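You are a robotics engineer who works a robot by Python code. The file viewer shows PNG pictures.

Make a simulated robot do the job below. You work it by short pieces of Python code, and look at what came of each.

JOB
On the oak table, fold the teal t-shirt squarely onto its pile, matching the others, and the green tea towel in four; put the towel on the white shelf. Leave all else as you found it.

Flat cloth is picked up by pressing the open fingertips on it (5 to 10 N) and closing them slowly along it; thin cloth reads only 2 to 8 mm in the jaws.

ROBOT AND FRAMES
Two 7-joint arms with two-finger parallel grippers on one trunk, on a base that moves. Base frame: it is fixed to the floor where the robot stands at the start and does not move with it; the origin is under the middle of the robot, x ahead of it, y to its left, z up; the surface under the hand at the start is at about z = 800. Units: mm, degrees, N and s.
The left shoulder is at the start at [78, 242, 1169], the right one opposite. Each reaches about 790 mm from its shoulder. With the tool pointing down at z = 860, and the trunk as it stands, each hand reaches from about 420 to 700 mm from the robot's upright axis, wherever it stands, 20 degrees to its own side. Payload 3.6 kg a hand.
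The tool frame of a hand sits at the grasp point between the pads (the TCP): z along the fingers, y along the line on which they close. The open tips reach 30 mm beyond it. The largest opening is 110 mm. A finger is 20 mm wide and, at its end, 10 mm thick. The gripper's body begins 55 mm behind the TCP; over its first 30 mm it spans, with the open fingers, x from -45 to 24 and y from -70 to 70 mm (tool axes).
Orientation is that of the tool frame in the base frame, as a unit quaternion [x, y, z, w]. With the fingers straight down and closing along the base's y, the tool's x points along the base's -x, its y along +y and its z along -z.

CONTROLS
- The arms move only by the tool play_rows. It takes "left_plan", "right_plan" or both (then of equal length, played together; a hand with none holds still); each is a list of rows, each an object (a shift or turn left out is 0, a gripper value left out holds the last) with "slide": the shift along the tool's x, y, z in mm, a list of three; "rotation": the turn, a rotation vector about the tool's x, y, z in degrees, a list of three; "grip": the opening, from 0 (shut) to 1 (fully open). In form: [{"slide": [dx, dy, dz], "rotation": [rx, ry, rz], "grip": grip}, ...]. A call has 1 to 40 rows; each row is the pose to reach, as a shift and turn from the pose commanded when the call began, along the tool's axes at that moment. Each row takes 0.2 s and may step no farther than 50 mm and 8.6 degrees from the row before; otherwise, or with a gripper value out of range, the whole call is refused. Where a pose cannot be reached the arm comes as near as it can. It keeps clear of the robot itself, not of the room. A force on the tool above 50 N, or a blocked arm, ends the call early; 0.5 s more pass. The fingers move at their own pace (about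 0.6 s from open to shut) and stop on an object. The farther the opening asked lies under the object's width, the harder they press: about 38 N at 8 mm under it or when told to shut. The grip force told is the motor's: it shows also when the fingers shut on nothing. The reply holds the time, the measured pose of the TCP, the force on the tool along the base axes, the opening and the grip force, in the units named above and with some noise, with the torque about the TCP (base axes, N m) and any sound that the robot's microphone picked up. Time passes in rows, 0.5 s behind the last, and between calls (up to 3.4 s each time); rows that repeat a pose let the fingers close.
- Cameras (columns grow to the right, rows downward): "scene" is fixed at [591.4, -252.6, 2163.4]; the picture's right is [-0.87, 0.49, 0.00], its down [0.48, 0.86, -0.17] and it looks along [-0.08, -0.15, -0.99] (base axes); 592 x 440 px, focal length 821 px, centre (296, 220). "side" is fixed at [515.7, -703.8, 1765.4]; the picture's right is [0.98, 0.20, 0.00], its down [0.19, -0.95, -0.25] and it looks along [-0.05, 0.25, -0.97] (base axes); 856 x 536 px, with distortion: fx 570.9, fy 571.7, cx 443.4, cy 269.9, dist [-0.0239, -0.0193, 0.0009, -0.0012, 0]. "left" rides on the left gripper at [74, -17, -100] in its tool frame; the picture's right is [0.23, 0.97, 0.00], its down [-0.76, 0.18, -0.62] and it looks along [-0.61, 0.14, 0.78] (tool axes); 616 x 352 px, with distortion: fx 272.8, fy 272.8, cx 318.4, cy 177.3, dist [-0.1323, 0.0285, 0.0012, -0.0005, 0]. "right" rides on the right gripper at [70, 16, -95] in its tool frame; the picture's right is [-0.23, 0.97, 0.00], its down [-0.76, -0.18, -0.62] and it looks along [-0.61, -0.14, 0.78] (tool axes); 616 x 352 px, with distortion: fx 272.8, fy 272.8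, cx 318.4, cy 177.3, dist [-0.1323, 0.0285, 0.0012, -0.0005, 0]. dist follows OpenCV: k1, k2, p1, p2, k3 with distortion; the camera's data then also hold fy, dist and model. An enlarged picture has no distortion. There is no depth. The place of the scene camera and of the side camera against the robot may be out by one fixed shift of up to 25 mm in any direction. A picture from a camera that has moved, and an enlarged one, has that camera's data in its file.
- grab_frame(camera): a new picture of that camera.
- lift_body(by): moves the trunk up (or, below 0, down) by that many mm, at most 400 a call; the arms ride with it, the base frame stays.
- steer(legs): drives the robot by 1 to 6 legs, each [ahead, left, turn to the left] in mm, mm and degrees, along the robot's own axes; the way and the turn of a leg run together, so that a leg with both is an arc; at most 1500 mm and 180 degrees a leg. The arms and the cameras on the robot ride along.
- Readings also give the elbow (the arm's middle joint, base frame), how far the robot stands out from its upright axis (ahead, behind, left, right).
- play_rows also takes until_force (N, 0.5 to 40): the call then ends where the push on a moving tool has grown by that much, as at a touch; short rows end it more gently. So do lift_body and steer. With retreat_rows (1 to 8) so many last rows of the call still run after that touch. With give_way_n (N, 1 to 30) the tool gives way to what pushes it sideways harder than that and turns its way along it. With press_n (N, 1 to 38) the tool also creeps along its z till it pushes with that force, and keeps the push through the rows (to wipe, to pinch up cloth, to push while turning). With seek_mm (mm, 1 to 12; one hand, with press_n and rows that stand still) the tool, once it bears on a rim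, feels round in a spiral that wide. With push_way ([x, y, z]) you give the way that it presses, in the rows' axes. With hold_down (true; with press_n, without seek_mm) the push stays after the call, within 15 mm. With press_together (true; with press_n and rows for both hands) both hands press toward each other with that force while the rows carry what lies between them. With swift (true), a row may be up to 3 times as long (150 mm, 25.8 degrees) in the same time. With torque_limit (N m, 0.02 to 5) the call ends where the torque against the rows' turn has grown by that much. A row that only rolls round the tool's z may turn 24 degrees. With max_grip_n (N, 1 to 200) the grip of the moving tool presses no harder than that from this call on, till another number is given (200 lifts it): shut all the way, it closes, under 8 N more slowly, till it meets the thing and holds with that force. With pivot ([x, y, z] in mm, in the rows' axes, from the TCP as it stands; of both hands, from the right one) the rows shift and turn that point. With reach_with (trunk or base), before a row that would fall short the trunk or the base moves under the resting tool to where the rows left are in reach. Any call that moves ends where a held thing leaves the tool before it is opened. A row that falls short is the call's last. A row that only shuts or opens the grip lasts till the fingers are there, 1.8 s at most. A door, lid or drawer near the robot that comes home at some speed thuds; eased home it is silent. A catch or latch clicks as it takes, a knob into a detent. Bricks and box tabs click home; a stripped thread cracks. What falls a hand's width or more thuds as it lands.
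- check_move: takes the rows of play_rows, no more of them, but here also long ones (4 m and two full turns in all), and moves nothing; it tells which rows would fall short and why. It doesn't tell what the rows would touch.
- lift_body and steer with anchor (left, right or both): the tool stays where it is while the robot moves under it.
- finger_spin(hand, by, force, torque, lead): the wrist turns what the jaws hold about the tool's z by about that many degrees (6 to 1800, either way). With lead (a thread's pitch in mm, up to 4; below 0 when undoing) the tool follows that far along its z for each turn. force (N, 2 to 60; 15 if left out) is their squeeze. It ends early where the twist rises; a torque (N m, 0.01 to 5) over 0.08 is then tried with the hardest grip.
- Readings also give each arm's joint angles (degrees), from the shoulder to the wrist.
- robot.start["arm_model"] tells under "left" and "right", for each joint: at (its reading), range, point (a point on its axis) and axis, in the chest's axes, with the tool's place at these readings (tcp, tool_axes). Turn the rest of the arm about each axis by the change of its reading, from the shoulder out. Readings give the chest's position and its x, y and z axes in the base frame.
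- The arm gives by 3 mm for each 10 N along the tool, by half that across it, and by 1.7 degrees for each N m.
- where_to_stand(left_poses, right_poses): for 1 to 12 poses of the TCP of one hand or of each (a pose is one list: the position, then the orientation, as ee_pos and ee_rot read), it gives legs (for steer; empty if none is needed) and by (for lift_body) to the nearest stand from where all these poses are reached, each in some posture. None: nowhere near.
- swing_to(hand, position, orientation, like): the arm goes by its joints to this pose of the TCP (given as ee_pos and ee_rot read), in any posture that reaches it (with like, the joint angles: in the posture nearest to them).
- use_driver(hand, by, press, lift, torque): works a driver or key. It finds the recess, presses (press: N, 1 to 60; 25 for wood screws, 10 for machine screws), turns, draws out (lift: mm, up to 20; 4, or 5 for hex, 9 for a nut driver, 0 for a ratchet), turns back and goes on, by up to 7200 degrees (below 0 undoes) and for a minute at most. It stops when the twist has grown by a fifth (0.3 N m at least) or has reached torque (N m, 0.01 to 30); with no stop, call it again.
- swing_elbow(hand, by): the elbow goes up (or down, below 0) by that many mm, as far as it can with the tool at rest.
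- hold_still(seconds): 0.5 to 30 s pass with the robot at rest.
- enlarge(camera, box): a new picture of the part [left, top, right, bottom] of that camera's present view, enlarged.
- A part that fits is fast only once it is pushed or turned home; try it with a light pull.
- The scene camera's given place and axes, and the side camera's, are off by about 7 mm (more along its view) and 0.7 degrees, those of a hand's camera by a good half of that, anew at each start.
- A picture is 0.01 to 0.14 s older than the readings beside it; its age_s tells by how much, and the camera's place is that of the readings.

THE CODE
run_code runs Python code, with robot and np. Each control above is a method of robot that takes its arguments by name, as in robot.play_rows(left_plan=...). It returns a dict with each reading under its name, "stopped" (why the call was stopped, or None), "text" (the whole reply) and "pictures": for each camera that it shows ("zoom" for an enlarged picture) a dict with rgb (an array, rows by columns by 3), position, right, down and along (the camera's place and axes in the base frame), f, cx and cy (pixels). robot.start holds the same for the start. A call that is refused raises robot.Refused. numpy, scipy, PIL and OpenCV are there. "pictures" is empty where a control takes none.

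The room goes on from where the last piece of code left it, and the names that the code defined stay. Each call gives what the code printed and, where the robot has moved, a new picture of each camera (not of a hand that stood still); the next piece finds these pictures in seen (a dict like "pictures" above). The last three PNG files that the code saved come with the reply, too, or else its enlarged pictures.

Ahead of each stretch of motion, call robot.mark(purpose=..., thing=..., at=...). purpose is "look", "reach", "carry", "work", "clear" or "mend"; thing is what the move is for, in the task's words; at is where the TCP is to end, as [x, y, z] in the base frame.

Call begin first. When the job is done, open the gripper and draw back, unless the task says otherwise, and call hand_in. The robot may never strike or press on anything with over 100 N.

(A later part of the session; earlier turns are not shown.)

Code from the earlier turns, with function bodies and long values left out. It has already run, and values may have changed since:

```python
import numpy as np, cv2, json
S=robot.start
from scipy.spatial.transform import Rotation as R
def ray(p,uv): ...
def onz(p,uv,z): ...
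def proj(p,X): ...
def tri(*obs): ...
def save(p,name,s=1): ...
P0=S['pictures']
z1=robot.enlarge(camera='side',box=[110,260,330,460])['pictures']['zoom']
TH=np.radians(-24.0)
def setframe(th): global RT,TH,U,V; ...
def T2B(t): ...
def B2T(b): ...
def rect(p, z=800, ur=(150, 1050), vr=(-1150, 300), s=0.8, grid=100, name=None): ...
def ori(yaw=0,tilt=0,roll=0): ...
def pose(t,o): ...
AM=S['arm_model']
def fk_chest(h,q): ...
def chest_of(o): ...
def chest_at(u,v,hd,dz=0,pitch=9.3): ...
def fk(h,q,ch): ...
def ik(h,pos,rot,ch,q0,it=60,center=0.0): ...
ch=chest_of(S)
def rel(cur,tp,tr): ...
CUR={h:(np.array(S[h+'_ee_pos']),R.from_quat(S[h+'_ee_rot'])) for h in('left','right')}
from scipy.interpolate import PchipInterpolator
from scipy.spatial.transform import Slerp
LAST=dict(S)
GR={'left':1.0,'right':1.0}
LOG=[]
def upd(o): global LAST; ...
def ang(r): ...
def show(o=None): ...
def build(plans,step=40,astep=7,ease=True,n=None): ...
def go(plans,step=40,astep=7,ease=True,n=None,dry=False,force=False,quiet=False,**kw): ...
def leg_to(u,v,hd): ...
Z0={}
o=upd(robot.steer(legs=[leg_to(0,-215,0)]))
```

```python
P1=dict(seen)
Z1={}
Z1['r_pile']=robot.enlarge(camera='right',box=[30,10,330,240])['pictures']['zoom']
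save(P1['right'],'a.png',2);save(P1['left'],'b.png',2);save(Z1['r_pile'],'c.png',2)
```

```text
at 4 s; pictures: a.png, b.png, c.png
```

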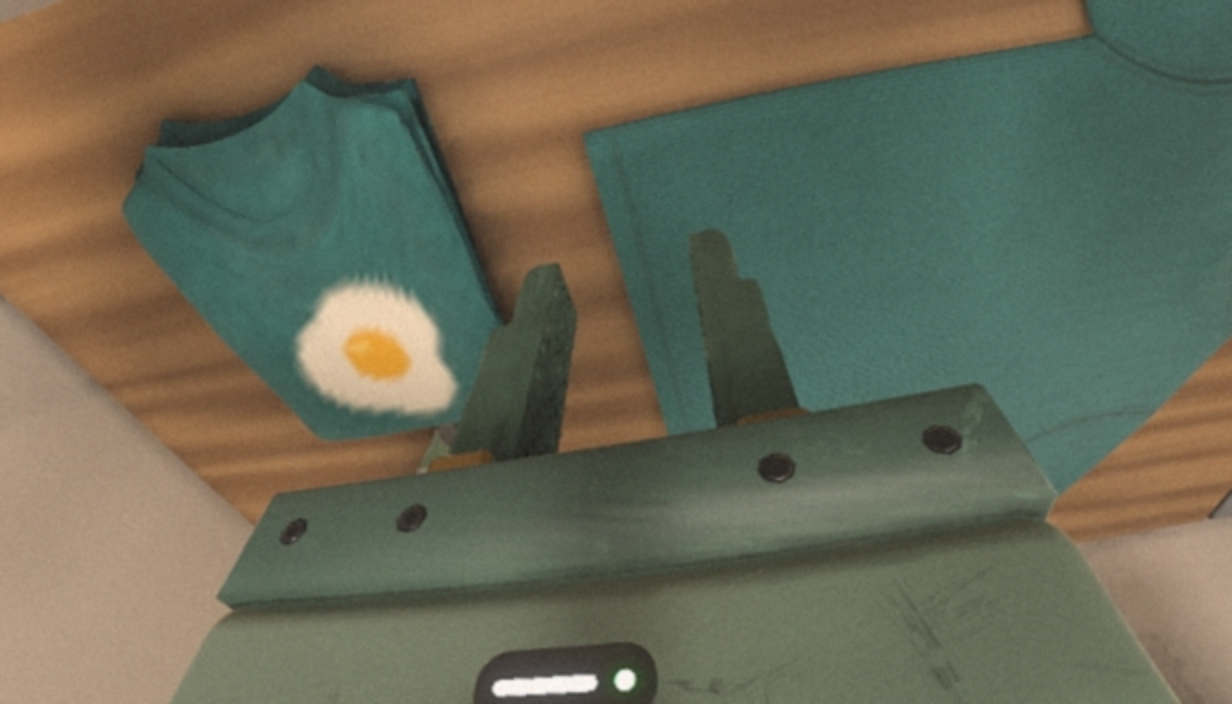

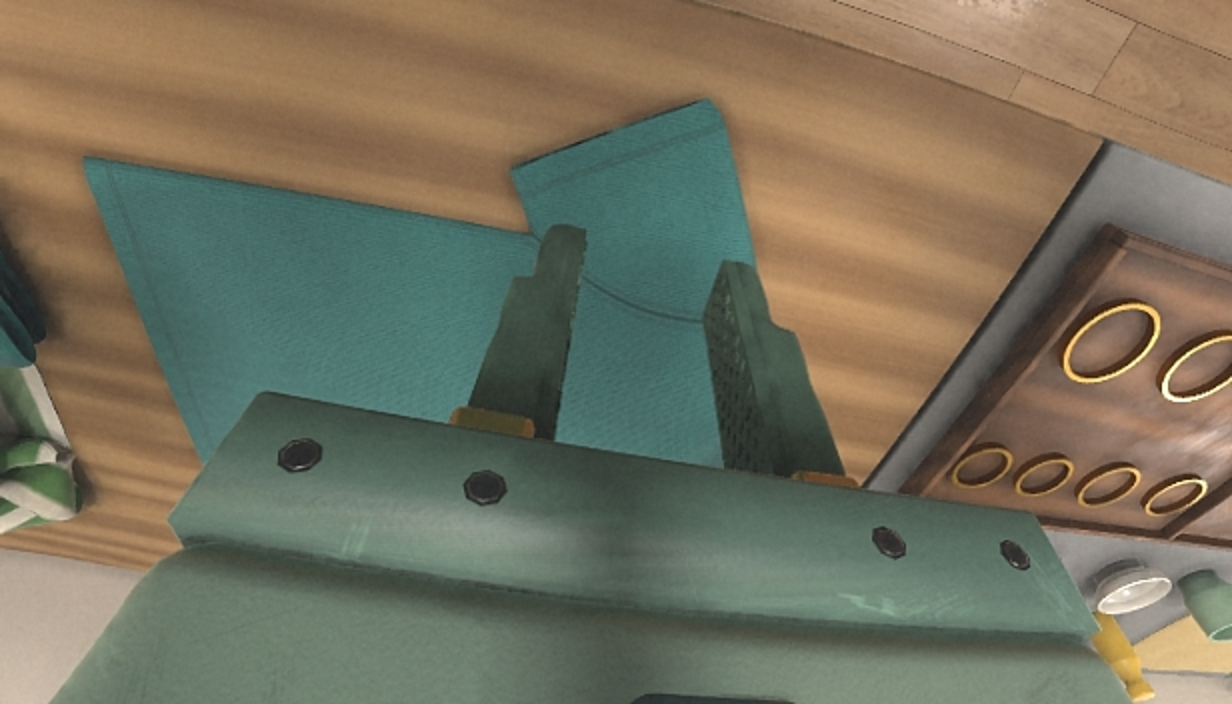

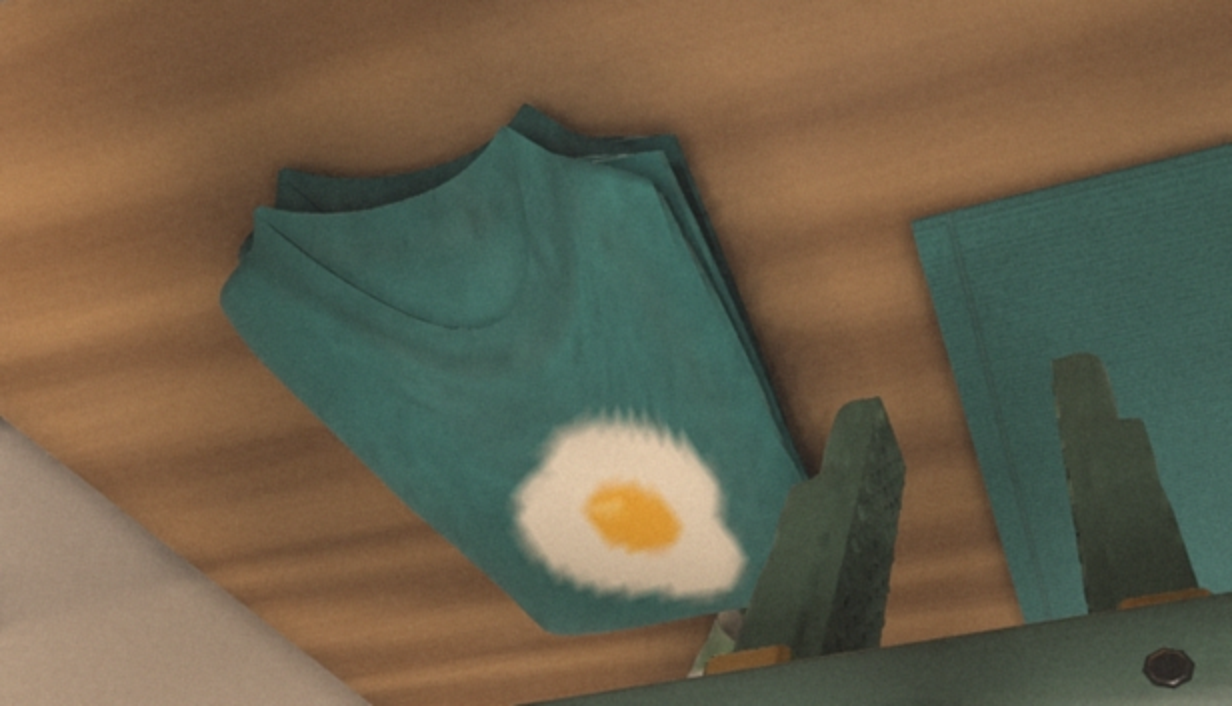

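```python
save(P1['scene'],'a.png',2);save(P1['side']['rgb'][60:480,110:560],'b.png',2.5)
```

```text
at 4 s; pictures: a.png, b.png
```

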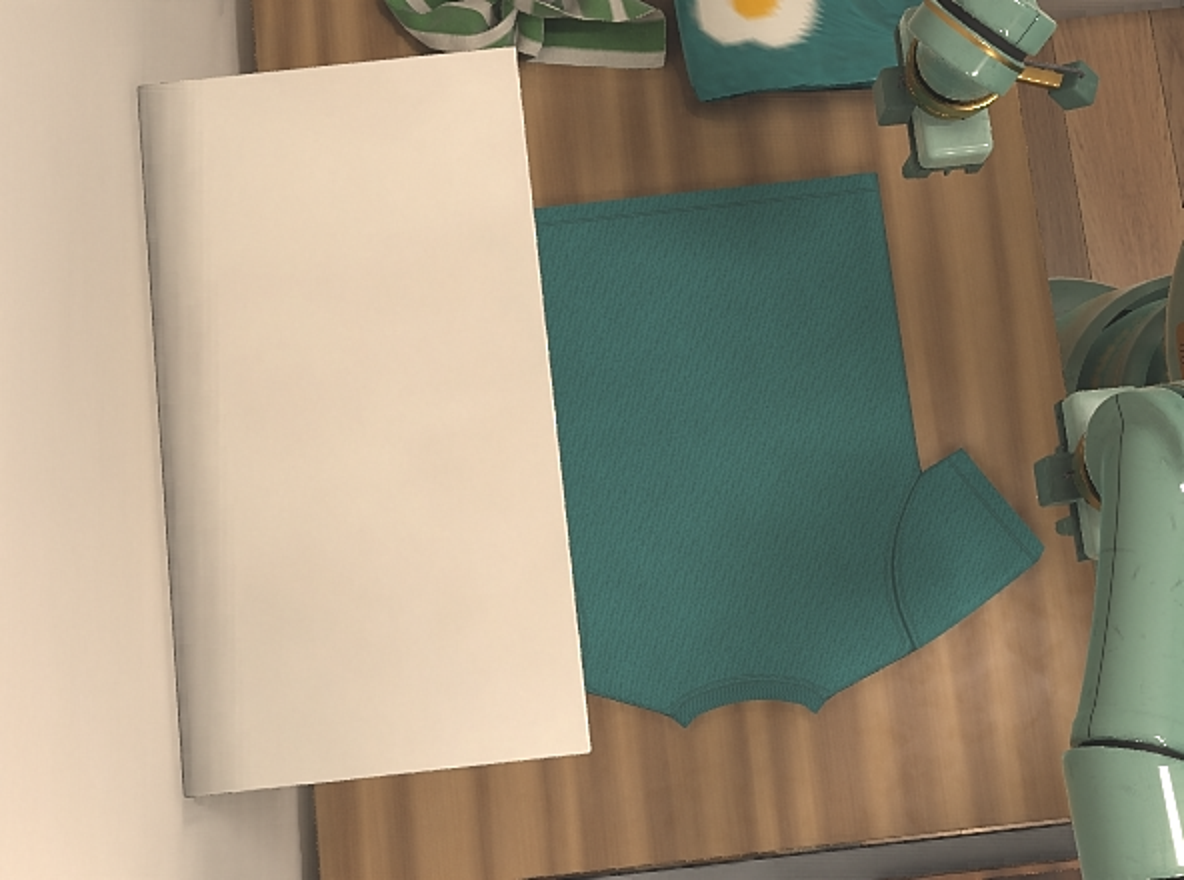

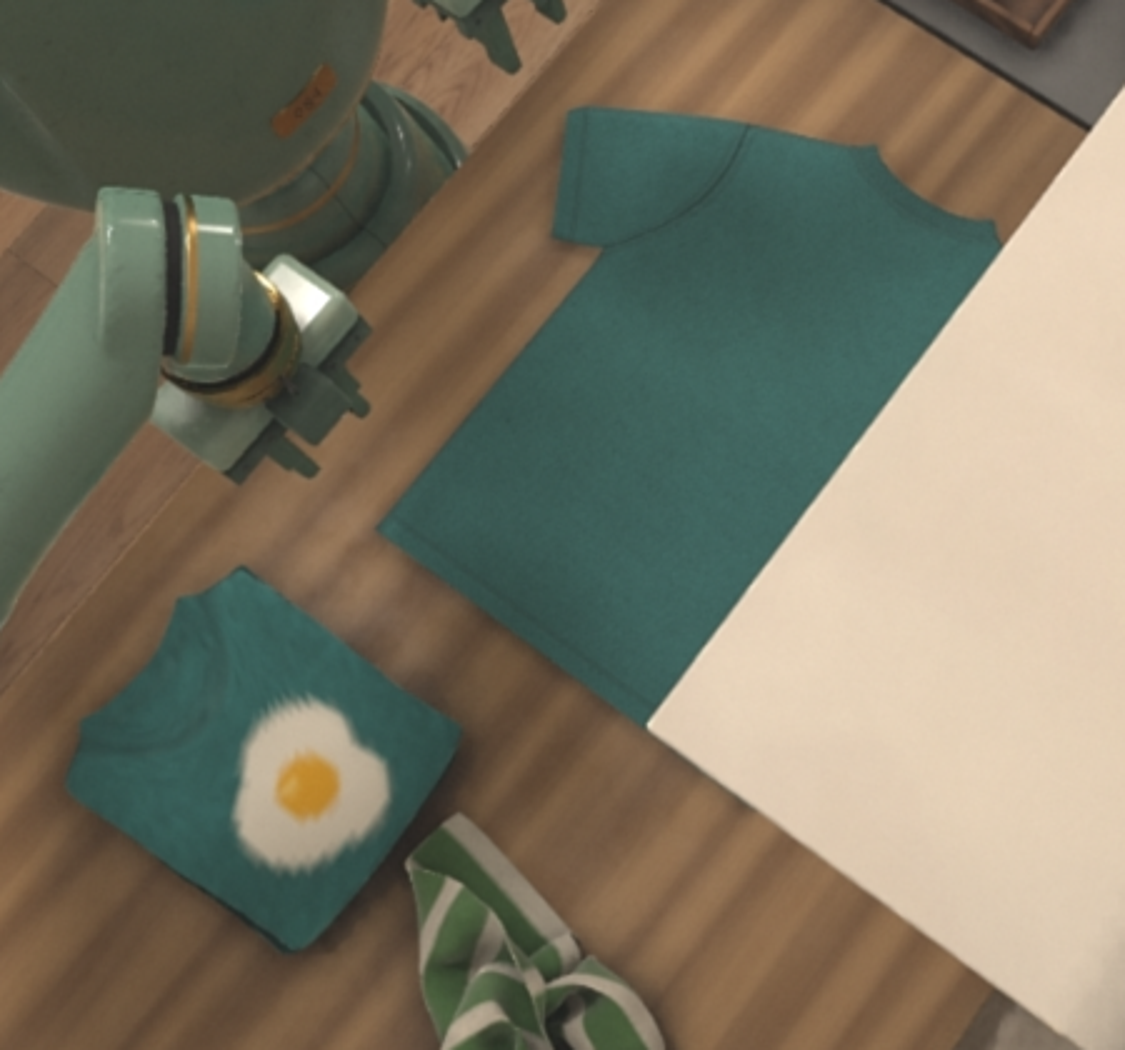

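```python
from scipy.optimize import least_squares
def s2(x,y): return (x/2-0.25,y/2-0.25)
def sd(x,y): return (110+x/2.5-0.3,60+y/2.5-0.3)
def zs(x,y): return (x/2-0.25,y/2-0.25)
OB=[ # name, cam, pic, uv
('hemN','scene',P1['scene'],s2(876,173)),('hemN','side',P1['side'],sd(377,529)),('hemN','right',P1['right'],s2(585,134)),('hemN','left',P1['left'],s2(83,156)),
('pitN','scene',P1['scene'],s2(920,473)),('pitN','side',P1['side'],sd(605,248)),('pitN','right',P1['right'],s2(1094,36)),('pitN','left',P1['left'],s2(535,235)),
('cuffN','scene',P1['scene'],s2(963,448)),('cuffN','side',P1['side'],sd(552,236)),('cuffN','left',P1['left'],s2(510,169)),
('tipN','scene',P1['scene'],s2(1044,548)),('tipN','side',P1['side'],sd(569,110)),('tipN','left',P1['left'],s2(708,98)),
('neckN','scene',P1['scene'],s2(817,714)),('neckN','side',P1['side'],sd(876,146)),('neckN','right',P0['right'],(558,96)),
('neckF','scene',P1['scene'],s2(686,727)),('neckF','side',P1['side'],sd(992,220)),
('shN','scene',P1['scene'],s2(915,649)),('shN','side',P1['side'],sd(750,125)),('shN','left',Z0['l_sleeve'],(332,62)),
('hemF','right',Z0['r_towel'],(262,247)),('pitF','right',Z0['r_towel'],(474,277)),('pitF','left',Z0['l_sleeve'],(107,215)),('cuffF','left',Z0['l_sleeve'],(88,233)),
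('towC','scene',P1['scene'],s2(665,67)),('towC','side',P1['side'],sd(460,813)),('towC','right',Z0['r_towel'],(84,80)),
('yolk','side',P1['side'],sd(308,787)),('yolk','right',P1['right'],s2(378,353)),('yolk','scene',P1['scene'],s2(755,-2)),
('pn1','side',P1['side'],sd(177,600)),('pn1','right',P1['right'],s2(306,81)),
('pn2','side',P1['side'],sd(81,719)),('pn2','right',P1['right'],s2(147,147)),
('sh1','scene',P1['scene'],s2(515,47)),('sh1','side',P1['side'],(369,350)),
('sh2','scene',P1['scene'],s2(591,751)),('sh2','side',P1['side'],(588,58)),
('sh3','scene',P1['scene'],s2(138,86)),('sh3','side',P1['side'],(556,488)),
('sh4','scene',P1['scene'],s2(183,797)),('sh4','side',P1['side'],(759,162)),
('ring1','side',P1['side'],(510,46)),('ring1','left',P0['left'],(320,167)),('ring1','left',P1['left'],s2(981,466)),
('ring2','side',P1['side'],(528,23)),('ring2','left',P0['left'],(354,187)),('ring2','left',P1['left'],s2(1043,475)),
('ringB','side',P1['side'],(460,8)),('ringB','left',P0['left'],(391,108)),('ringB','left',P1['left'],s2(1111,342)),
]
CAMS=['scene','side','left','right']
CAL={c:np.zeros(6) for c in CAMS}
def cal(p,c,x=None):
    x=CAL[c] if x is None else x
    M=np.c_[p['right'],p['down'],p['along']];M2=M@R.from_rotvec(np.radians(x[3:])).as_matrix()
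    q=dict(p);q['position']=np.array(p['position'])+(M@x[:3] if c in('left','right') else x[:3]);q['right'],q['down'],q['along']=M2.T;return q
names=sorted({o[0] for o in OB});flat=['hemN','pitN','cuffN','tipN','neckN','neckF','shN','hemF','pitF','cuffF']
def solve(OB,zc=803,zs_=3):
    X0=[]
    for n in names:
        ob=[(o[2],o[3]) for o in OB if o[0]==n]
        X0.append(onz(ob[0][0],ob[0][1],802)[0] if n in flat else tri(*ob)[0])
    def res(x):
        C={c:x[6*i:6*i+6] for i,c in enumerate(CAMS)};sh=x[24:27];zt=x[27];X=dict(zip(names,x[28:].reshape(-1,3)));r=[]
        for n,c,p,uv in OB:
            sig=0.7 if c in('scene','side') else 1.5*p['f']/272.8
            r+=list((proj(cal(p,c,C[c]),X[n])[0]-uv)/sig)
        for c in('scene','side'): r+=list((C[c][:3]-sh)/5)+list(C[c][3:]/0.5)
        for c in('left','right'): r+=list(C[c][:3]/3)+list(C[c][3:]/0.35)
        r+=list(sh/12)+[(zt-zc)/zs_]+[(X[n][2]-zt)/1 for n in flat]+[(X['sh%d'%i][2]-X['sh1'][2])/1 for i in(2,3,4)]
        return np.array(r)
    s=least_squares(res,np.r_[np.zeros(27),802,np.ravel(X0)],loss='soft_l1')
    for i,c in enumerate(CAMS): CAL[c]=s.x[6*i:6*i+6];print(c,CAL[c].round(2).tolist())
    print('z',s.x[27]);X=dict(zip(names,s.x[28:].reshape(-1,3)))
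    for n in names: print(n,B2T(X[n]),[(o[1],np.round(proj(cal(o[2],o[1]),X[n])[0]-o[3],1).tolist()) for o in OB if o[0]==n])
    return X
X=solve(OB,803,8)
```

```text
scene [17.13, -1.37, -2.02, -0.13, 0.02, 0.54]
side [16.06, -10.3, 6.2, -0.13, 0.0, -0.54]
left [-0.58, -0.72, 2.81, -0.09, -0.35, -0.14]
right [2.49, 0.56, -9.62, 0.01, 0.3, 0.01]
z 797.0121454694574
cuffF [ 746.7 -177.5  797. ] [('left', [0.0, 0.0])]
cuffN [ 328.5 -175.3  797.6] [('scene', [-0.2, 0.3]), ('side', [-0.1, 0.6]), ('left', [0.8, -1.5])]
hemF [ 701.6 -421.7  797. ] [('right', [-0.0, -0.0])]
hemN [ 368.7 -422.9  796.9] [('scene', [0.3, -0.1]), ('side', [-0.7, -0.1]), ('right', [0.1, 2.5]), ('left', [2.3, 0.3])]
neckF [585.5  30.4 797. ] [('scene', [0.1, 0.0]), ('side', [0.1, 0.1])]
neckN [479.   30.2 796.9] [('scene', [-0.8, -0.3]), ('side', [0.2, -0.4]), ('right', [0.8, -1.7])]
pitF [ 703.3 -162.1  796.7] [('right', [1.6, 0.2]), ('left', [-1.4, 0.2])]
pitN [ 366.  -158.3  797. ] [('scene', [0.5, 0.0]), ('side', [0.2, 0.0]), ('right', [-0.2, 0.8]), ('left', [-0.1, -0.1])]
pn1 [ 301.4 -540.9  818.7] [('side', [0.6, -0.0]), ('right', [-1.6, -0.2])]
pn2 [ 304.6 -639.6  821.4] [('side', [-0.1, -0.0]), ('right', [0.2, 0.1])]
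ring1 [471.  206.3 812. ] [('side', [-0.2, 0.2]), ('left', [0.7, 0.8]), ('left', [-0.1, 0.1])]
ring2 [469.8 272.1 811.3] [('side', [-0.0, 0.0]), ('left', [-0.3, 0.2]), ('left', [0.3, -0.2])]
ringB [339.7 222.5 809.6] [('side', [-0.2, -0.3]), ('left', [-0.1, 1.7]), ('left', [-1.0, -0.9])]
sh1 [ 667.2 -424.4 1135.7] [('scene', [-0.2, -0.0]), ('side', [-0.1, -0.1])]
sh2 [ 664.1   35.2 1135.6] [('scene', [-0.5, 0.1]), ('side', [-0.4, -0.2])]
sh3 [ 915.6 -422.9 1135.6] [('scene', [0.4, -0.1]), ('side', [0.2, 0.1])]
sh4 [ 913.4   37.4 1135.9] [('scene', [0.8, 0.1]), ('side', [0.4, 0.5])]
shN [390.9 -12.8 796.9] [('scene', [-0.1, 0.3]), ('side', [-0.1, -0.2]), ('left', [-1.3, -0.3])]
tipN [272.2 -84.9 797.1] [('scene', [0.3, 0.1]), ('side', [0.0, 0.3]), ('left', [-0.0, 0.1])]
towC [ 543.  -538.2  797.6] [('scene', [-1.5, -0.3]), ('side', [-0.0, -0.5]), ('right', [0.1, -1.1])]
yolk [ 457.7 -582.8  821. ] [('side', [0.1, 0.1]), ('right', [0.2, 0.1]), ('scene', [0.2, -0.1])]
at 4 s; pictures: none, as the robot has not moved
```

```python
rect(cal(z1,'side'),z=819,ur=(250,560),vr=(-740,-440),s=3,grid=50,name='a.png')
def overlay(p,h,w,pose_=None):
    pos,rot=pose_ or CUR[h];im=np.array(p['rgb']).copy();im=cv2.resize(im,None,fx=2,fy=2,interpolation=cv2.INTER_CUBIC)
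    for q,col in((p,(255,0,0)),(cal(p,h),(255,255,0))):
        for sy in(1,-1):
            c=[[10,sy*w/2,30],[-10,sy*w/2,30],[-10,sy*(w/2+10),30],[10,sy*(w/2+10),30]]
            uv=(proj(q,pos+rot.apply(c))+0.25)*2
            cv2.polylines(im,[np.round(uv).astype(np.int32)],True,col,1)
    return im
a=overlay(P1['left'],'left',36)[150:450,400:900];b=overlay(P1['right'],'right',36)[150:450,400:900]
save(np.vstack([a,b]),'b.png',2)
```

```text
at 4 s; pictures: a.png, b.png
```

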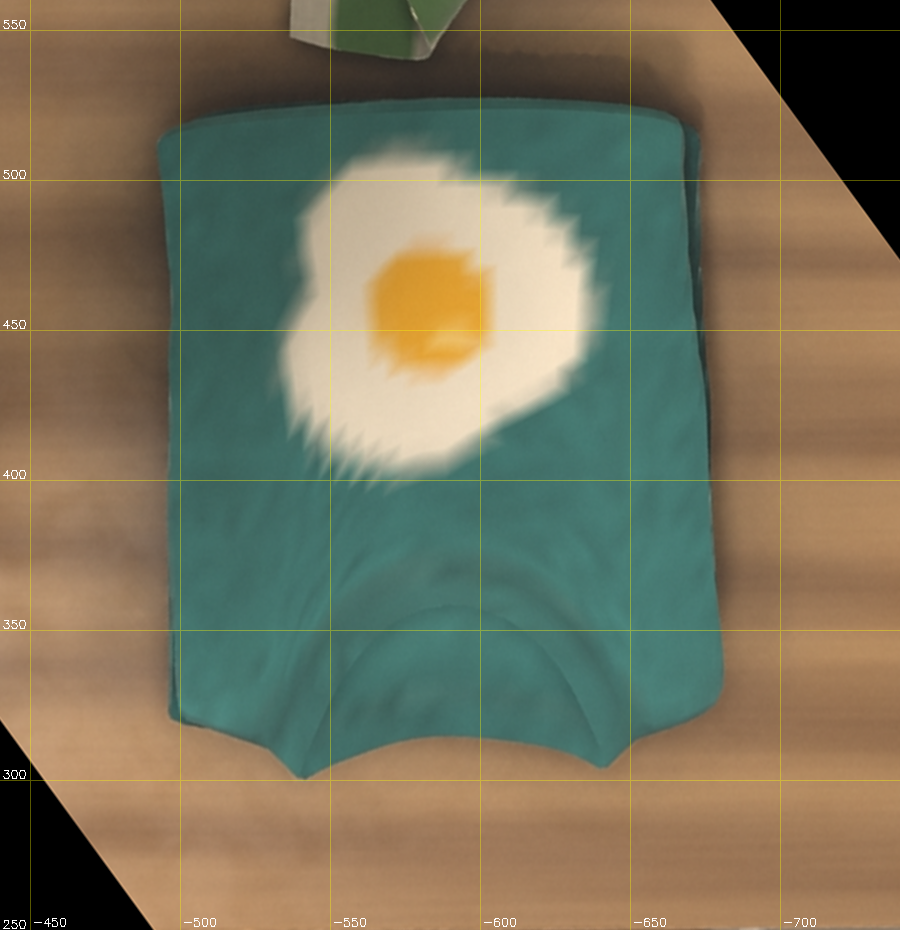

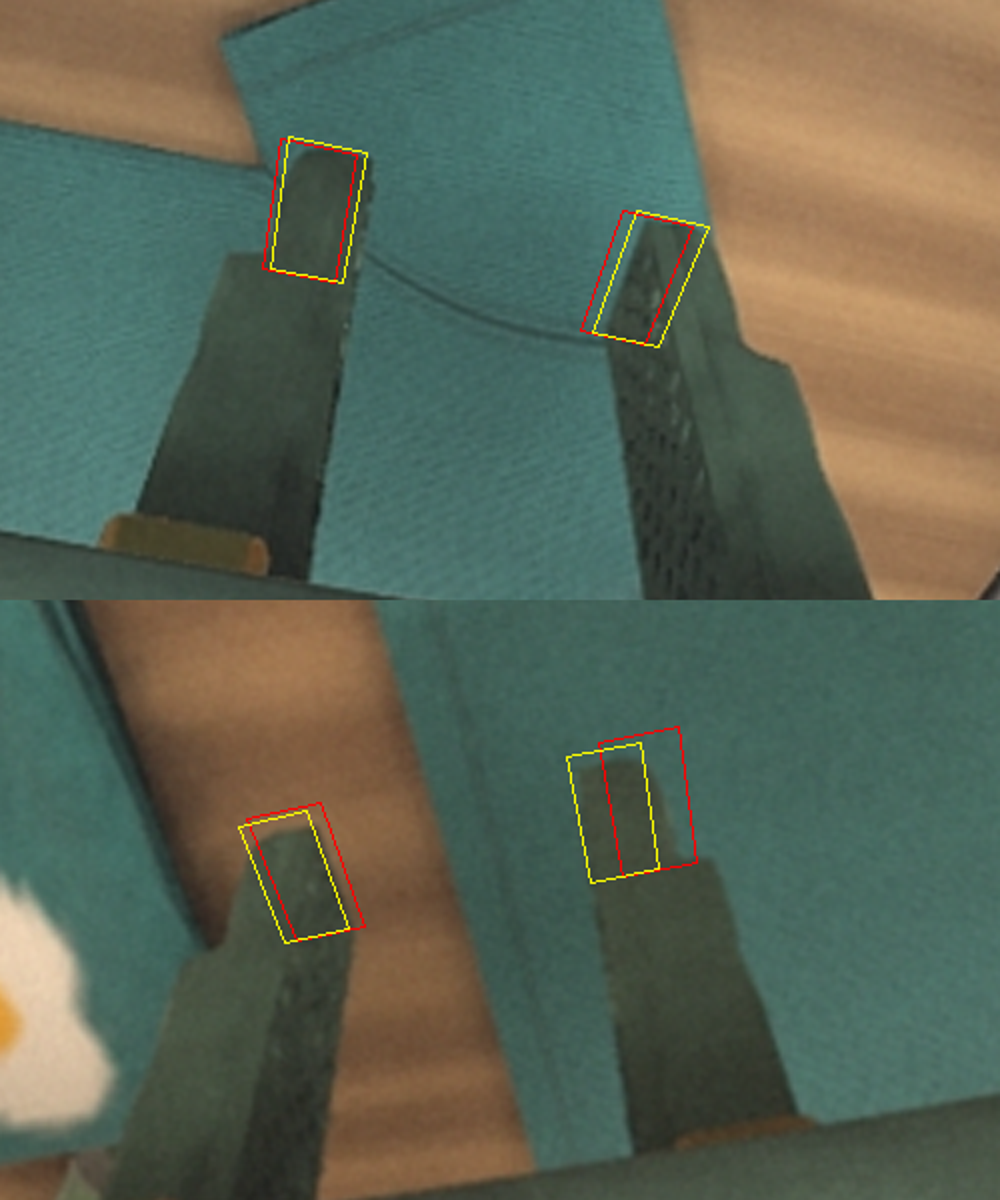

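```python
def tipw(t,o,g=None):
    "waypoint from the fingertips' place"
    return (np.array(t,float)-B2T(o.apply([0,0,30])),o,g)
def arm_solutions(h,t,o,ch,elev=(-10,10,30)):
    # all wrist branches for some elbow heights
    out=[];rng=np.random.default_rng(0);rg=np.array(AM[h]['range'])
    for k in range(24):
        q0=np.array(LAST[h+'_joint angles'],float);q0[4:]=rng.uniform(rg[4:,0],rg[4:,1])
        q,e,a,pts=ik(h,T2B(t),o,ch,q0,it=50,center=0.15)
        if e<2 and a<1 and not any(np.abs(q-x[0]).max()<25 for x in out): out.append((q,B2T(pts[3])))
    return out
ch=chest_of(LAST)
for h,lst in(('left',[([300,-99,800],0),([440,-99,900],-10),([580,-99,810],-20),([560,-99,800],0),([450,-99,810],40)]),('right',[([381,-393,800],0),([505,-376,810],-35),([600,-393,800],0),([540,-393,810],40)])):
    for t,tl in lst:
        w=tipw(t,ori(0,tl));print(h,t,tl)
        for q,e in arm_solutions(h,w[0],w[1],ch): print('    ',np.round(q).tolist(),e)
```

```text
left [300, -99, 800] 0
     [80.0, 36.0, -105.0, 133.0, 91.0, -99.0, 131.0] [ 329.6  184.  1072.6]
     [38.0, 32.0, -61.0, 133.0, 164.0, 147.0, -162.0] [223.2 165.  929.9]
     [98.0, 29.0, -124.0, 133.0, -138.0, 79.0, -93.0] [ 362.4  153.7 1146.4]
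     [119.0, 9.0, -146.0, 133.0, 77.0, -45.0, 138.0] [ 378.8   53.7 1252.8]
left [440, -99, 900] -10
     [97.0, 32.0, -97.0, 103.0, 129.0, -104.0, 103.0] [ 359.   162.  1154.3]
     [108.0, 29.0, -111.0, 103.0, -103.0, 91.0, -138.0] [ 362.2  152.2 1201.3]
left [580, -99, 810] -20
left [560, -99, 800] 0
     [105.0, 13.0, -132.0, 72.0, -86.0, 63.0, -146.0] [ 388.1   69.7 1180.5]
     [74.0, 20.0, -76.0, 72.0, 100.0, -105.0, 83.0] [ 355.5  103.9 1046.8]
left [450, -99, 810] 40
     [56.0, 37.0, -86.0, 127.0, 154.0, 109.0, -128.0] [274.  188.1 988. ]
     [31.0, 30.0, -59.0, 127.0, 35.0, -112.0, 100.0] [196.9 159.7 912.9]
     [6.0, 5.0, -30.0, 127.0, 16.0, -103.0, 59.0] [ 84.8  37.6 856. ]
     [-3.0, -14.0, -18.0, 127.0, 129.0, 93.0, 158.0] [ 43.9 -58.8 868.5]
right [381, -393, 800] 0
     [93.0, 43.0, -113.0, 122.0, -133.0, 83.0, -121.0] [ 320.9 -654.5 1128.8]
     [69.0, 46.0, -85.0, 122.0, 96.0, -104.0, 109.0] [ 285.1 -664.3 1051.4]
right [505, -376, 810] -35
     [86.0, 9.0, -105.0, 38.0, -111.0, 125.0, 164.0] [ 381.  -482.  1090.3]
     [78.0, 10.0, -79.0, 38.0, 142.0, -139.0, 83.0] [ 371.7 -483.2 1060.8]
     [71.0, -23.0, 54.0, 38.0, 12.0, -162.0, 63.0] [ 346.9 -359.6 1042.1]
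right [600, -393, 800] 0
     [95.0, 20.0, -115.0, 61.0, -102.0, 77.0, -162.0] [ 379.5 -540.6 1136. ]
     [71.0, 19.0, -63.0, 61.0, 94.0, -110.0, 71.0] [ 350.4 -539.  1034.6]
     [57.0, 6.0, -27.0, 61.0, 71.0, -130.0, 67.0] [ 327.2 -480.9  979.3]
     [54.0, -7.0, -1.0, 61.0, 45.0, -134.0, 55.0] [ 316.3 -419.3  968.9]
right [540, -393, 810] 40
     [39.0, 36.0, -53.0, 114.0, 164.0, 94.0, -150.0] [ 226.9 -624.   946.8]
     [31.0, 29.0, -42.0, 113.0, 37.0, -96.0, 77.0] [ 202.2 -595.9  915. ]
     [51.0, 41.0, -68.0, 113.0, 43.0, -90.0, 95.0] [ 254.2 -643.8  985.6]
     [14.0, -16.0, -1.0, 113.0, 139.0, 92.0, 147.0] [ 130.  -373.2  872.2]
at 4 s; pictures: none, as the robot has not moved
```

```python
def mark(purpose,thing,t): robot.mark(purpose=purpose,thing=thing,at=[float(x) for x in T2B(t)])
mark('reach','teal t-shirt',[300,-99,830])
q,e,a,pts=ik('left',T2B([305,-99,915]),ori(0),chest_of(LAST),[95,36,-100,135,110,-100,130]);print(q,e,a,B2T(pts[3]))
try:
    o=upd(robot.swing_to(hand='left',position=[float(x) for x in T2B([305,-99,915])],orientation=[float(x) for x in ori(0).as_quat()],like=[float(x) for x in q]));show(o)
    go({'left':[([300,-99,842],ori(0))],'right':[([381,-393,842],ori(0))]})
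except robot.Refused as e: print('refused',e)
```

```text
[  95.2   36.4 -101.4  139.1  108.3 -100.3  134.7] 0.45164140232423927 0.12127890475391531 [ 345.4  185.5 1144.4]
stopped: None | t 9.6 | base [   5.  -216.4] -0.1 chest [  59.6 -218.1 1171.3]
  left [305.1 -98.3 914.5] [-0.   0.1  0.1] w 35.9 gf 0.0 F [-0.  -0.2 -0.1] elb [ 347.5  183.4 1152. ] q [97.0, 36.0, -103.0, 139.0, 108.0, -99.0, 135.0]
  right [ 366.1 -398.   980.5] [ 0.1  0.  -0.1] w 36.0 gf 0.1 F [0.1 0.3 0. ] elb [ 299.1 -666.9 1087. ] q [76.0, 46.0, -63.0, 133.0, 136.0, -137.0, 134.0]
stopped: None | t 11.1 | base [   5.  -216.4] -0.1 chest [  59.6 -218.4 1171.8]
  left [300.7 -99.7 842.4] [-0.  -0.  -0.4] w 35.9 gf 0.1 F [ 0.1 -0.3 -0.1] elb [ 338.4  181.3 1095.1] q [85.0, 35.0, -108.0, 134.0, 92.0, -96.0, 132.0]
  right [ 380.7 -393.5  842.2] [0.1 0.1 0.1] w 36.0 gf 0.0 F [-0.4  0.1 -0.1] elb [ 243.5 -642.6  974.9] q [46.0, 40.0, -56.0, 123.0, 103.0, -132.0, 115.0]
   {"left joints allow a turn about the tool's z of": [300.0, -40.0], "right joints allow a turn about the tool's z of": [60.0, -300.0]}
at 11 s; pictures: scene, right, left, side
```

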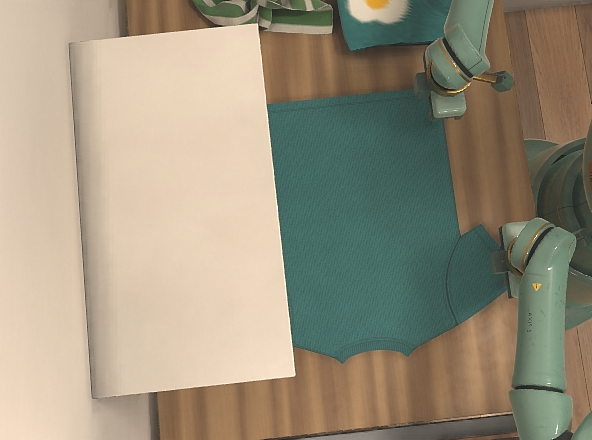

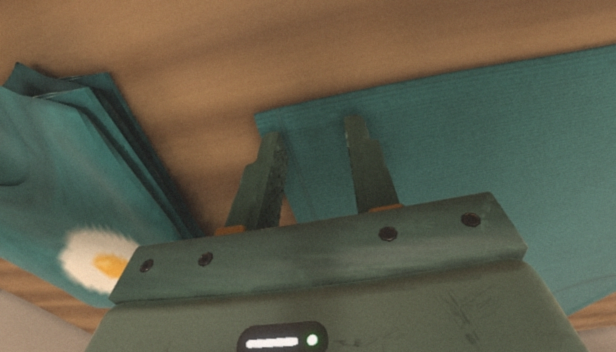

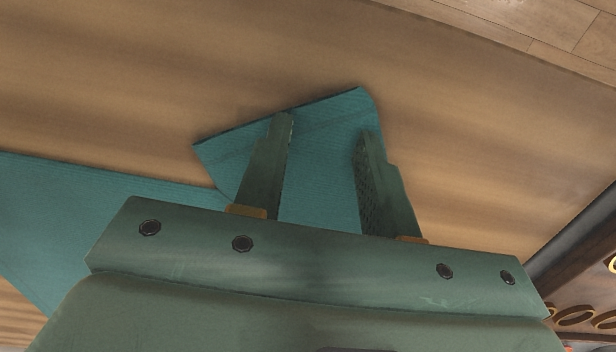

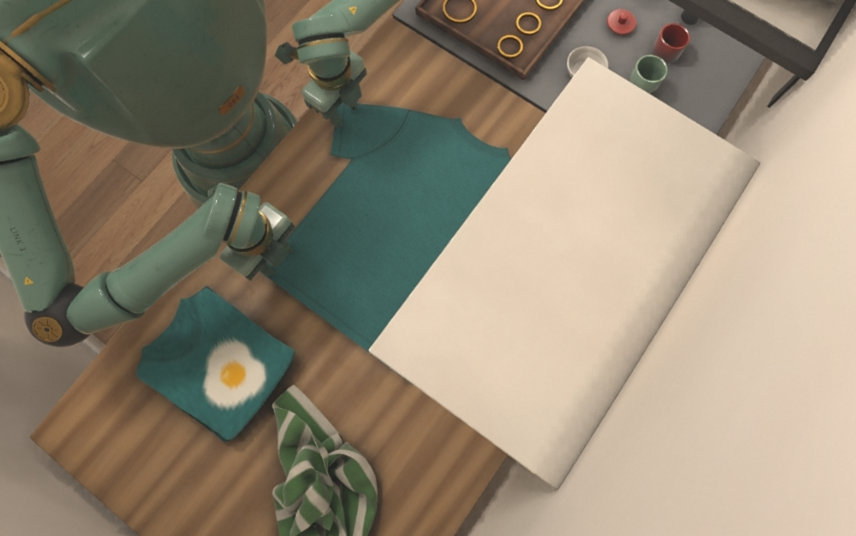

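```python
def pinch(shifts,press=7,wait=8,dw=5,end=4,extra=None):
    """shifts: {hand: table-frame shift of the TCP over the whole closing}"""
    w0=max(GR[h] for h in shifts)*110;n=max(1,int(round((w0-13)/dw)));rows={}
    for h,sv in shifts.items():
        w0=GR[h]*110;ws=list(np.linspace(w0,13,n+1)[1:])+[0]*end
        sl=CUR[h][1].inv().apply(T2B(sv));r=[{'slide':[0,0,0]} for _ in range(wait)]
        for i,w in enumerate(ws):
            f=min(1,(w0-ws[min(i+1,len(ws)-1)]*0.5-w*0.5)/(w0-4))
            r.append({'slide':[float(x) for x in sl*f],'grip':float(w/110)})
        rows[h+'_plan']=r
    o=upd(robot.play_rows(**rows,press_n=press,**(extra or {})))
    for h in shifts: GR[h]=0
    show(o);return o
mark('reach','teal t-shirt',[300,-99,828])
o=pinch({'left':[0,0,0],'right':[0,15,0]});print(o['text'])
za=robot.enlarge(camera='left',box=[200,60,440,230]);zb=robot.enlarge(camera='right',box=[200,60,440,230])
```

```text
stopped: None | t 14.6 | base [   5.  -216.4] -0.1 chest [  58.6 -218.2 1171.8]
  left [ 299.9 -100.2  833.8] [-0.1 -0.1 -0.2] w 4.0 gf 8.0 F [-0.3  0.3  7. ] elb [ 337.9  180.1 1089.3] q [84.0, 35.0, -108.0, 133.0, 91.0, -95.0, 132.0]
  right [ 380.6 -377.6  829.9] [ 0.1 -0.1 -0.2] w 5.5 gf 7.4 F [-0.7 -1.7  6.8] elb [ 248.1 -628.4  966.2] q [46.0, 37.0, -58.0, 121.0, 100.0, -132.0, 115.0]
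   {'left_mean force': [0.03, 0.64, 7.01], 'right_mean force': [-0.89, -1.65, 6.8], "left joints allow a turn about the tool's z of": [300.0, -40.0], "right joints allow a turn about the tool's z of": [60.0, -290.0]}
clock: 14.6
left_ee_pos: [233.2, -213.5, 833.8]
left_ee_rot: [0.209, 0.978, -0.002, -0.001]
left_ft_force: [-0.1, 0.4, 7.0]
left_mean force: [0.03, 0.64, 7.01]
left_wrist_torque: [0.01, -0.01, -0.01]
left_gripper_width: 4.0
left_gripper_force: 8.0
left_joint angles: [84.1, 35.0, -108.5, 133.3, 90.6, -95.2, 131.6]
left_elbow: [381.9, 27.1, 1089.3]
right_ee_pos: [194.1, -499.8, 829.9]
right_ee_rot: [0.207, 0.978, -0.002, -0.001]
right_ft_force: [-1.3, -1.3, 6.8]
right_mean force: [-0.89, -1.65, 6.8]
right_wrist_torque: [-0.03, 0.0, -0.01]
right_gripper_width: 5.5
right_gripper_force: 7.4
right_joint angles: [45.8, 37.1, -57.9, 120.9, 100.2, -132.0, 114.9]
right_elbow: [-28.9, -675.0, 966.2]
left joints allow a turn about the tool's z of: [300.0, -40.0]
right joints allow a turn about the tool's z of: [60.0, -290.0]
trunk travel left (down, up): [-285.0, 478.0]
robot x, y, heading: [-83.4, -199.7, -24.1]
stands out: [430.0, 300.0, 470.0, 480.0]
chest position: [-35.2, -223.2, 1171.8]
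chest axes: [[0.9018, -0.4011, -0.1609], [0.4064, 0.9137, 0.0001], [0.147, -0.0654, 0.987]]
at 15 s; pictures: scene, right, left, side, 059_zoom.png, 060_zoom.png
```

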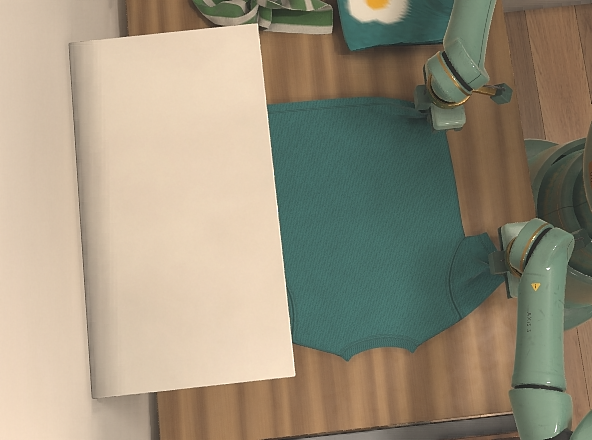

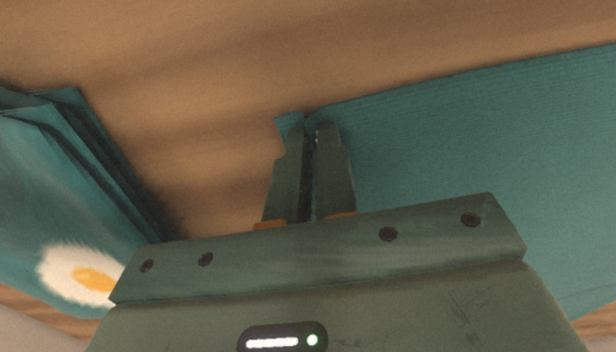

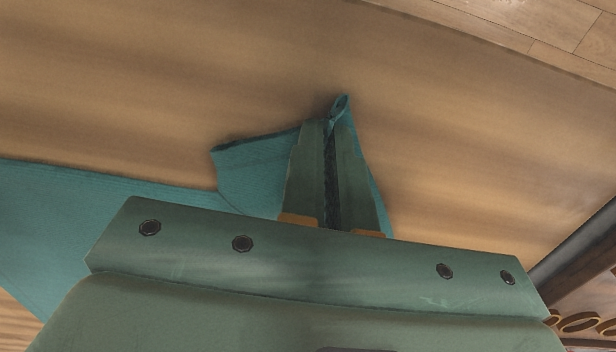

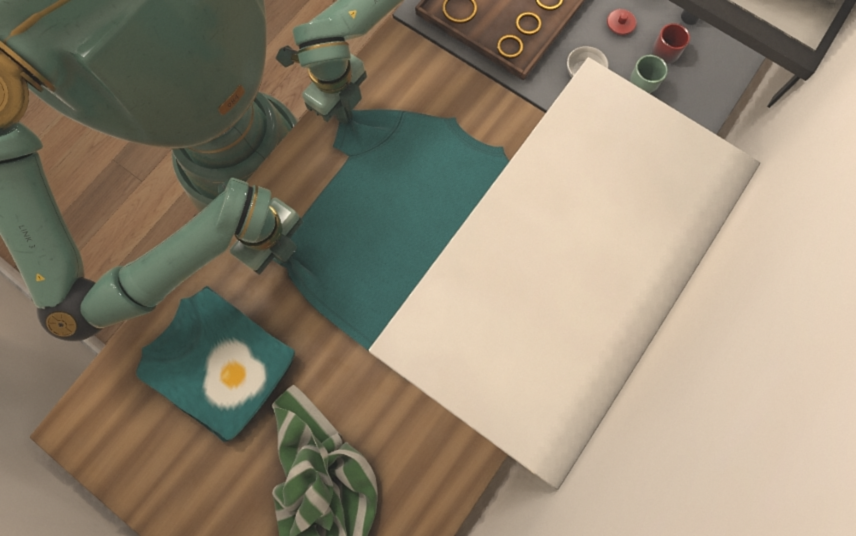

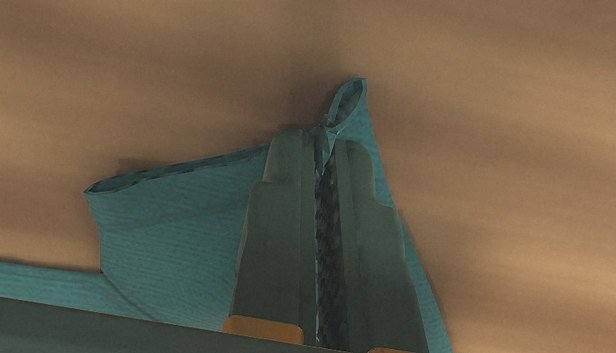

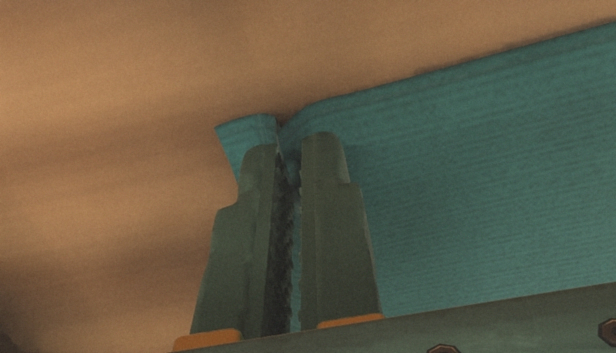

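```python
def view(ur=(230,730),vr=(-480,80),s=1.6,z=800,cams=('scene','side'),name='a.png',grid=50,stack='h'):
    ims=[rect(cal(robot.grab_frame(camera=c)['pictures'][c] if c not in seen else seen[c],c),z=z,ur=ur,vr=vr,s=s,grid=grid) for c in cams]
    save(np.hstack(ims) if stack=='h' else np.vstack(ims),name)
view(s=1.4)
def arc(p0,p1,hgt,t0,t1,n=8,yaw=(0,0),g=None):
    out=[];p0=np.array(p0,float);p1=np.array(p1,float)
    for i in range(1,n+1):
        a=np.pi*i/n;f=(1-np.cos(a))/2;f=0.75*f+0.25*i/n
        p=p0+(p1-p0)*f;p[2]+=hgt*np.sin(a)
        out.append(tipw(p,ori(yaw[0]+(yaw[1]-yaw[0])*i/n,t0+(t1-t0)*i/n),g))
    return out
def tip(h): return B2T(CUR[h][0]+CUR[h][1].apply([0,0,30]))
for tl in(-10,-20,-30):
    go({'left':arc(tip('left'),[570,-100,822],95,0,tl),'right':arc(tip('right'),[500,-378,818],42,0,-35)},step=25,dry=True)
```

```text
check: 16 rows; every row is in reach
check: 16 rows; every row is in reach
check: 16 rows; left hand would fall short: row 14, 15, 16 (row 14: the arm is stretched; short by 3.0 mm and 0.0 degrees; the last pose is in reach with the trunk moved by -150.0 mm; with reach_with the robot looks for a place from which the rows are in reach)
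at 15 s; pictures: scene, side, a.png
```

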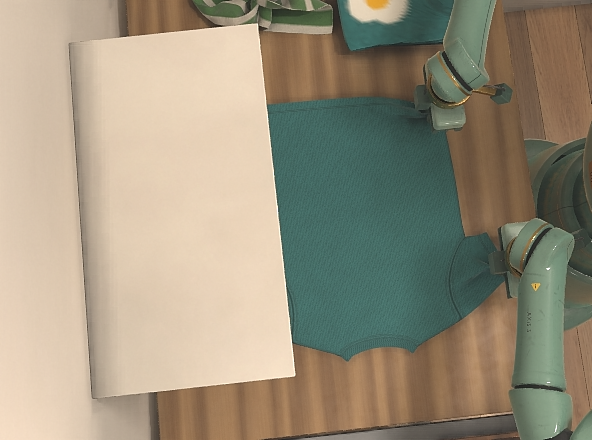

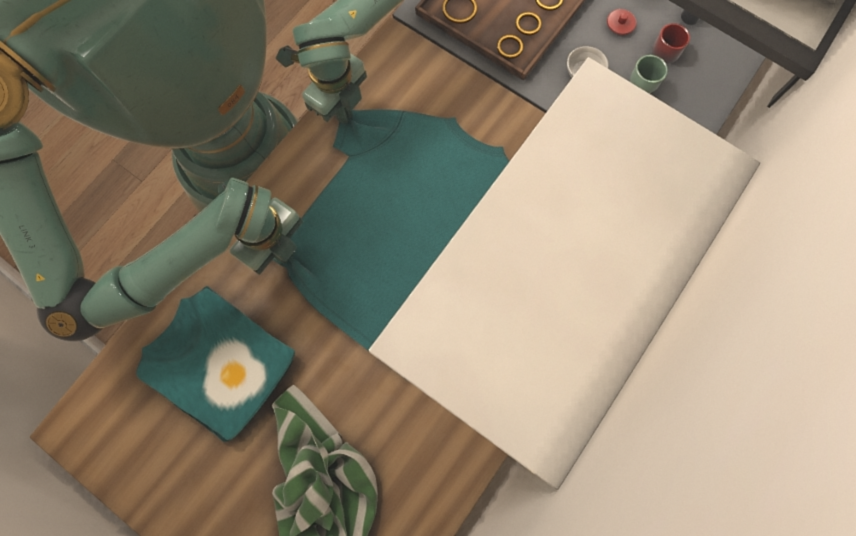

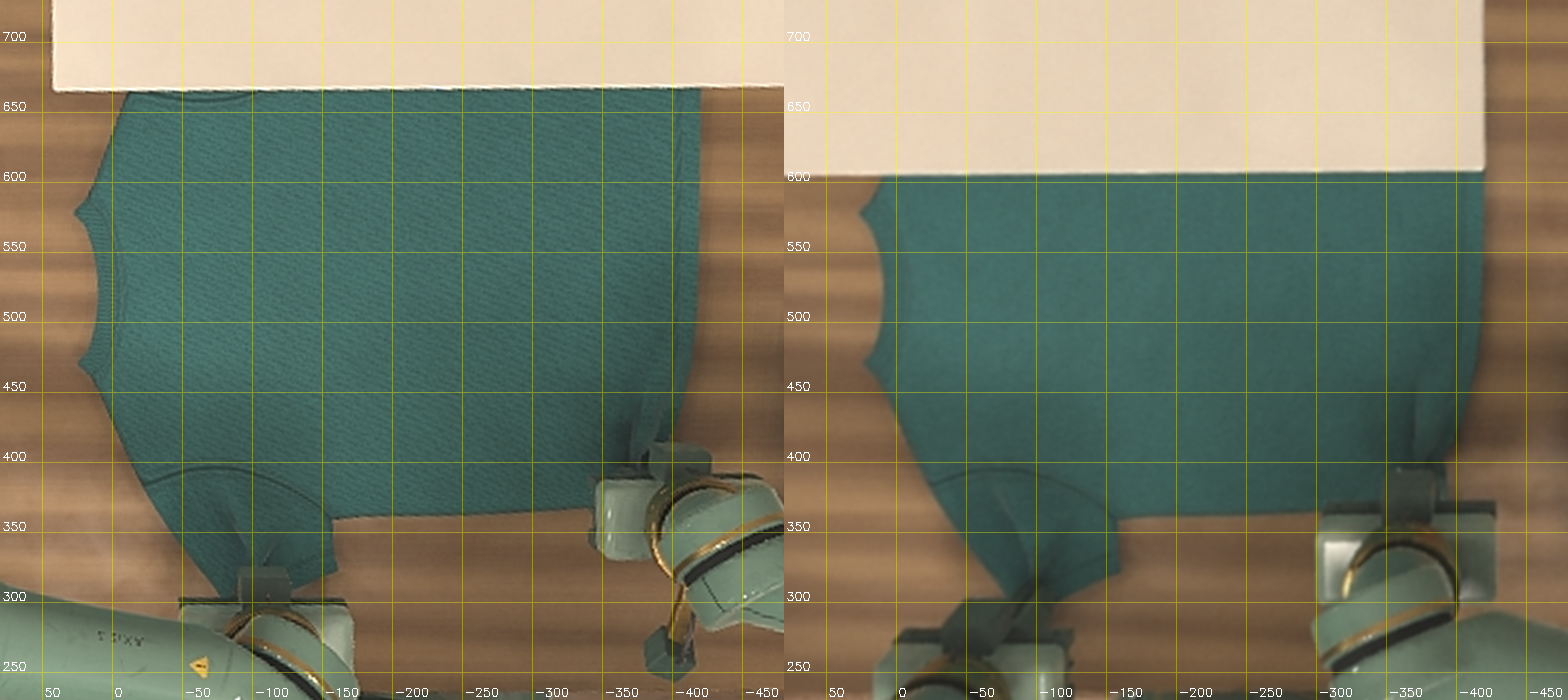

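```python
def armgeo(h,q,ch):
    p,Rm,pts,ax=fk(h,q,ch);w=p-Rm[:,2]*187
    return p,Rm,pts,ax,w
ims=[]
for c,box in(('side',[150,150,330,290]),('side',[250,0,430,140]),('scene',[400,0,560,130]),('scene',[450,190,592,320])):
    zp=cal(robot.enlarge(camera=c,box=box)['pictures']['zoom'],c);im=zp['rgb'].copy()
    for h in('left','right'):
        p,Rm,pts,ax,w=armgeo(h,LAST[h+'_joint angles'],chest_of(LAST))
        a6=ax[5]*(1 if ax[5]@Rm[:,2]<0 else -1)
        for k in(0,20,40,60,80):
            uv=proj(zp,w+a6*k)[0];cv2.circle(im,tuple(np.round(uv).astype(int)),3,(255,0,0),-1)
        e1=np.cross(a6,[0,0,1]);e1/=np.linalg.norm(e1);e2=np.cross(a6,e1);t=np.linspace(0,6.3,30)[:,None]
        cv2.polylines(im,[np.round(proj(zp,w+a6*60+45*(e1*np.cos(t)+e2*np.sin(t)))).astype(np.int32)],True,(255,255,0),1)
        cv2.polylines(im,[np.round(proj(zp,[pts[1],pts[3],w,p+Rm[:,2]*30])).astype(np.int32)],False,(0,0,255),1)
    ims.append(im)
save(np.hstack(ims[:2]),'a.png');save(np.hstack(ims[2:]),'b.png')
```

```text
at 15 s; pictures: a.png, b.png
```

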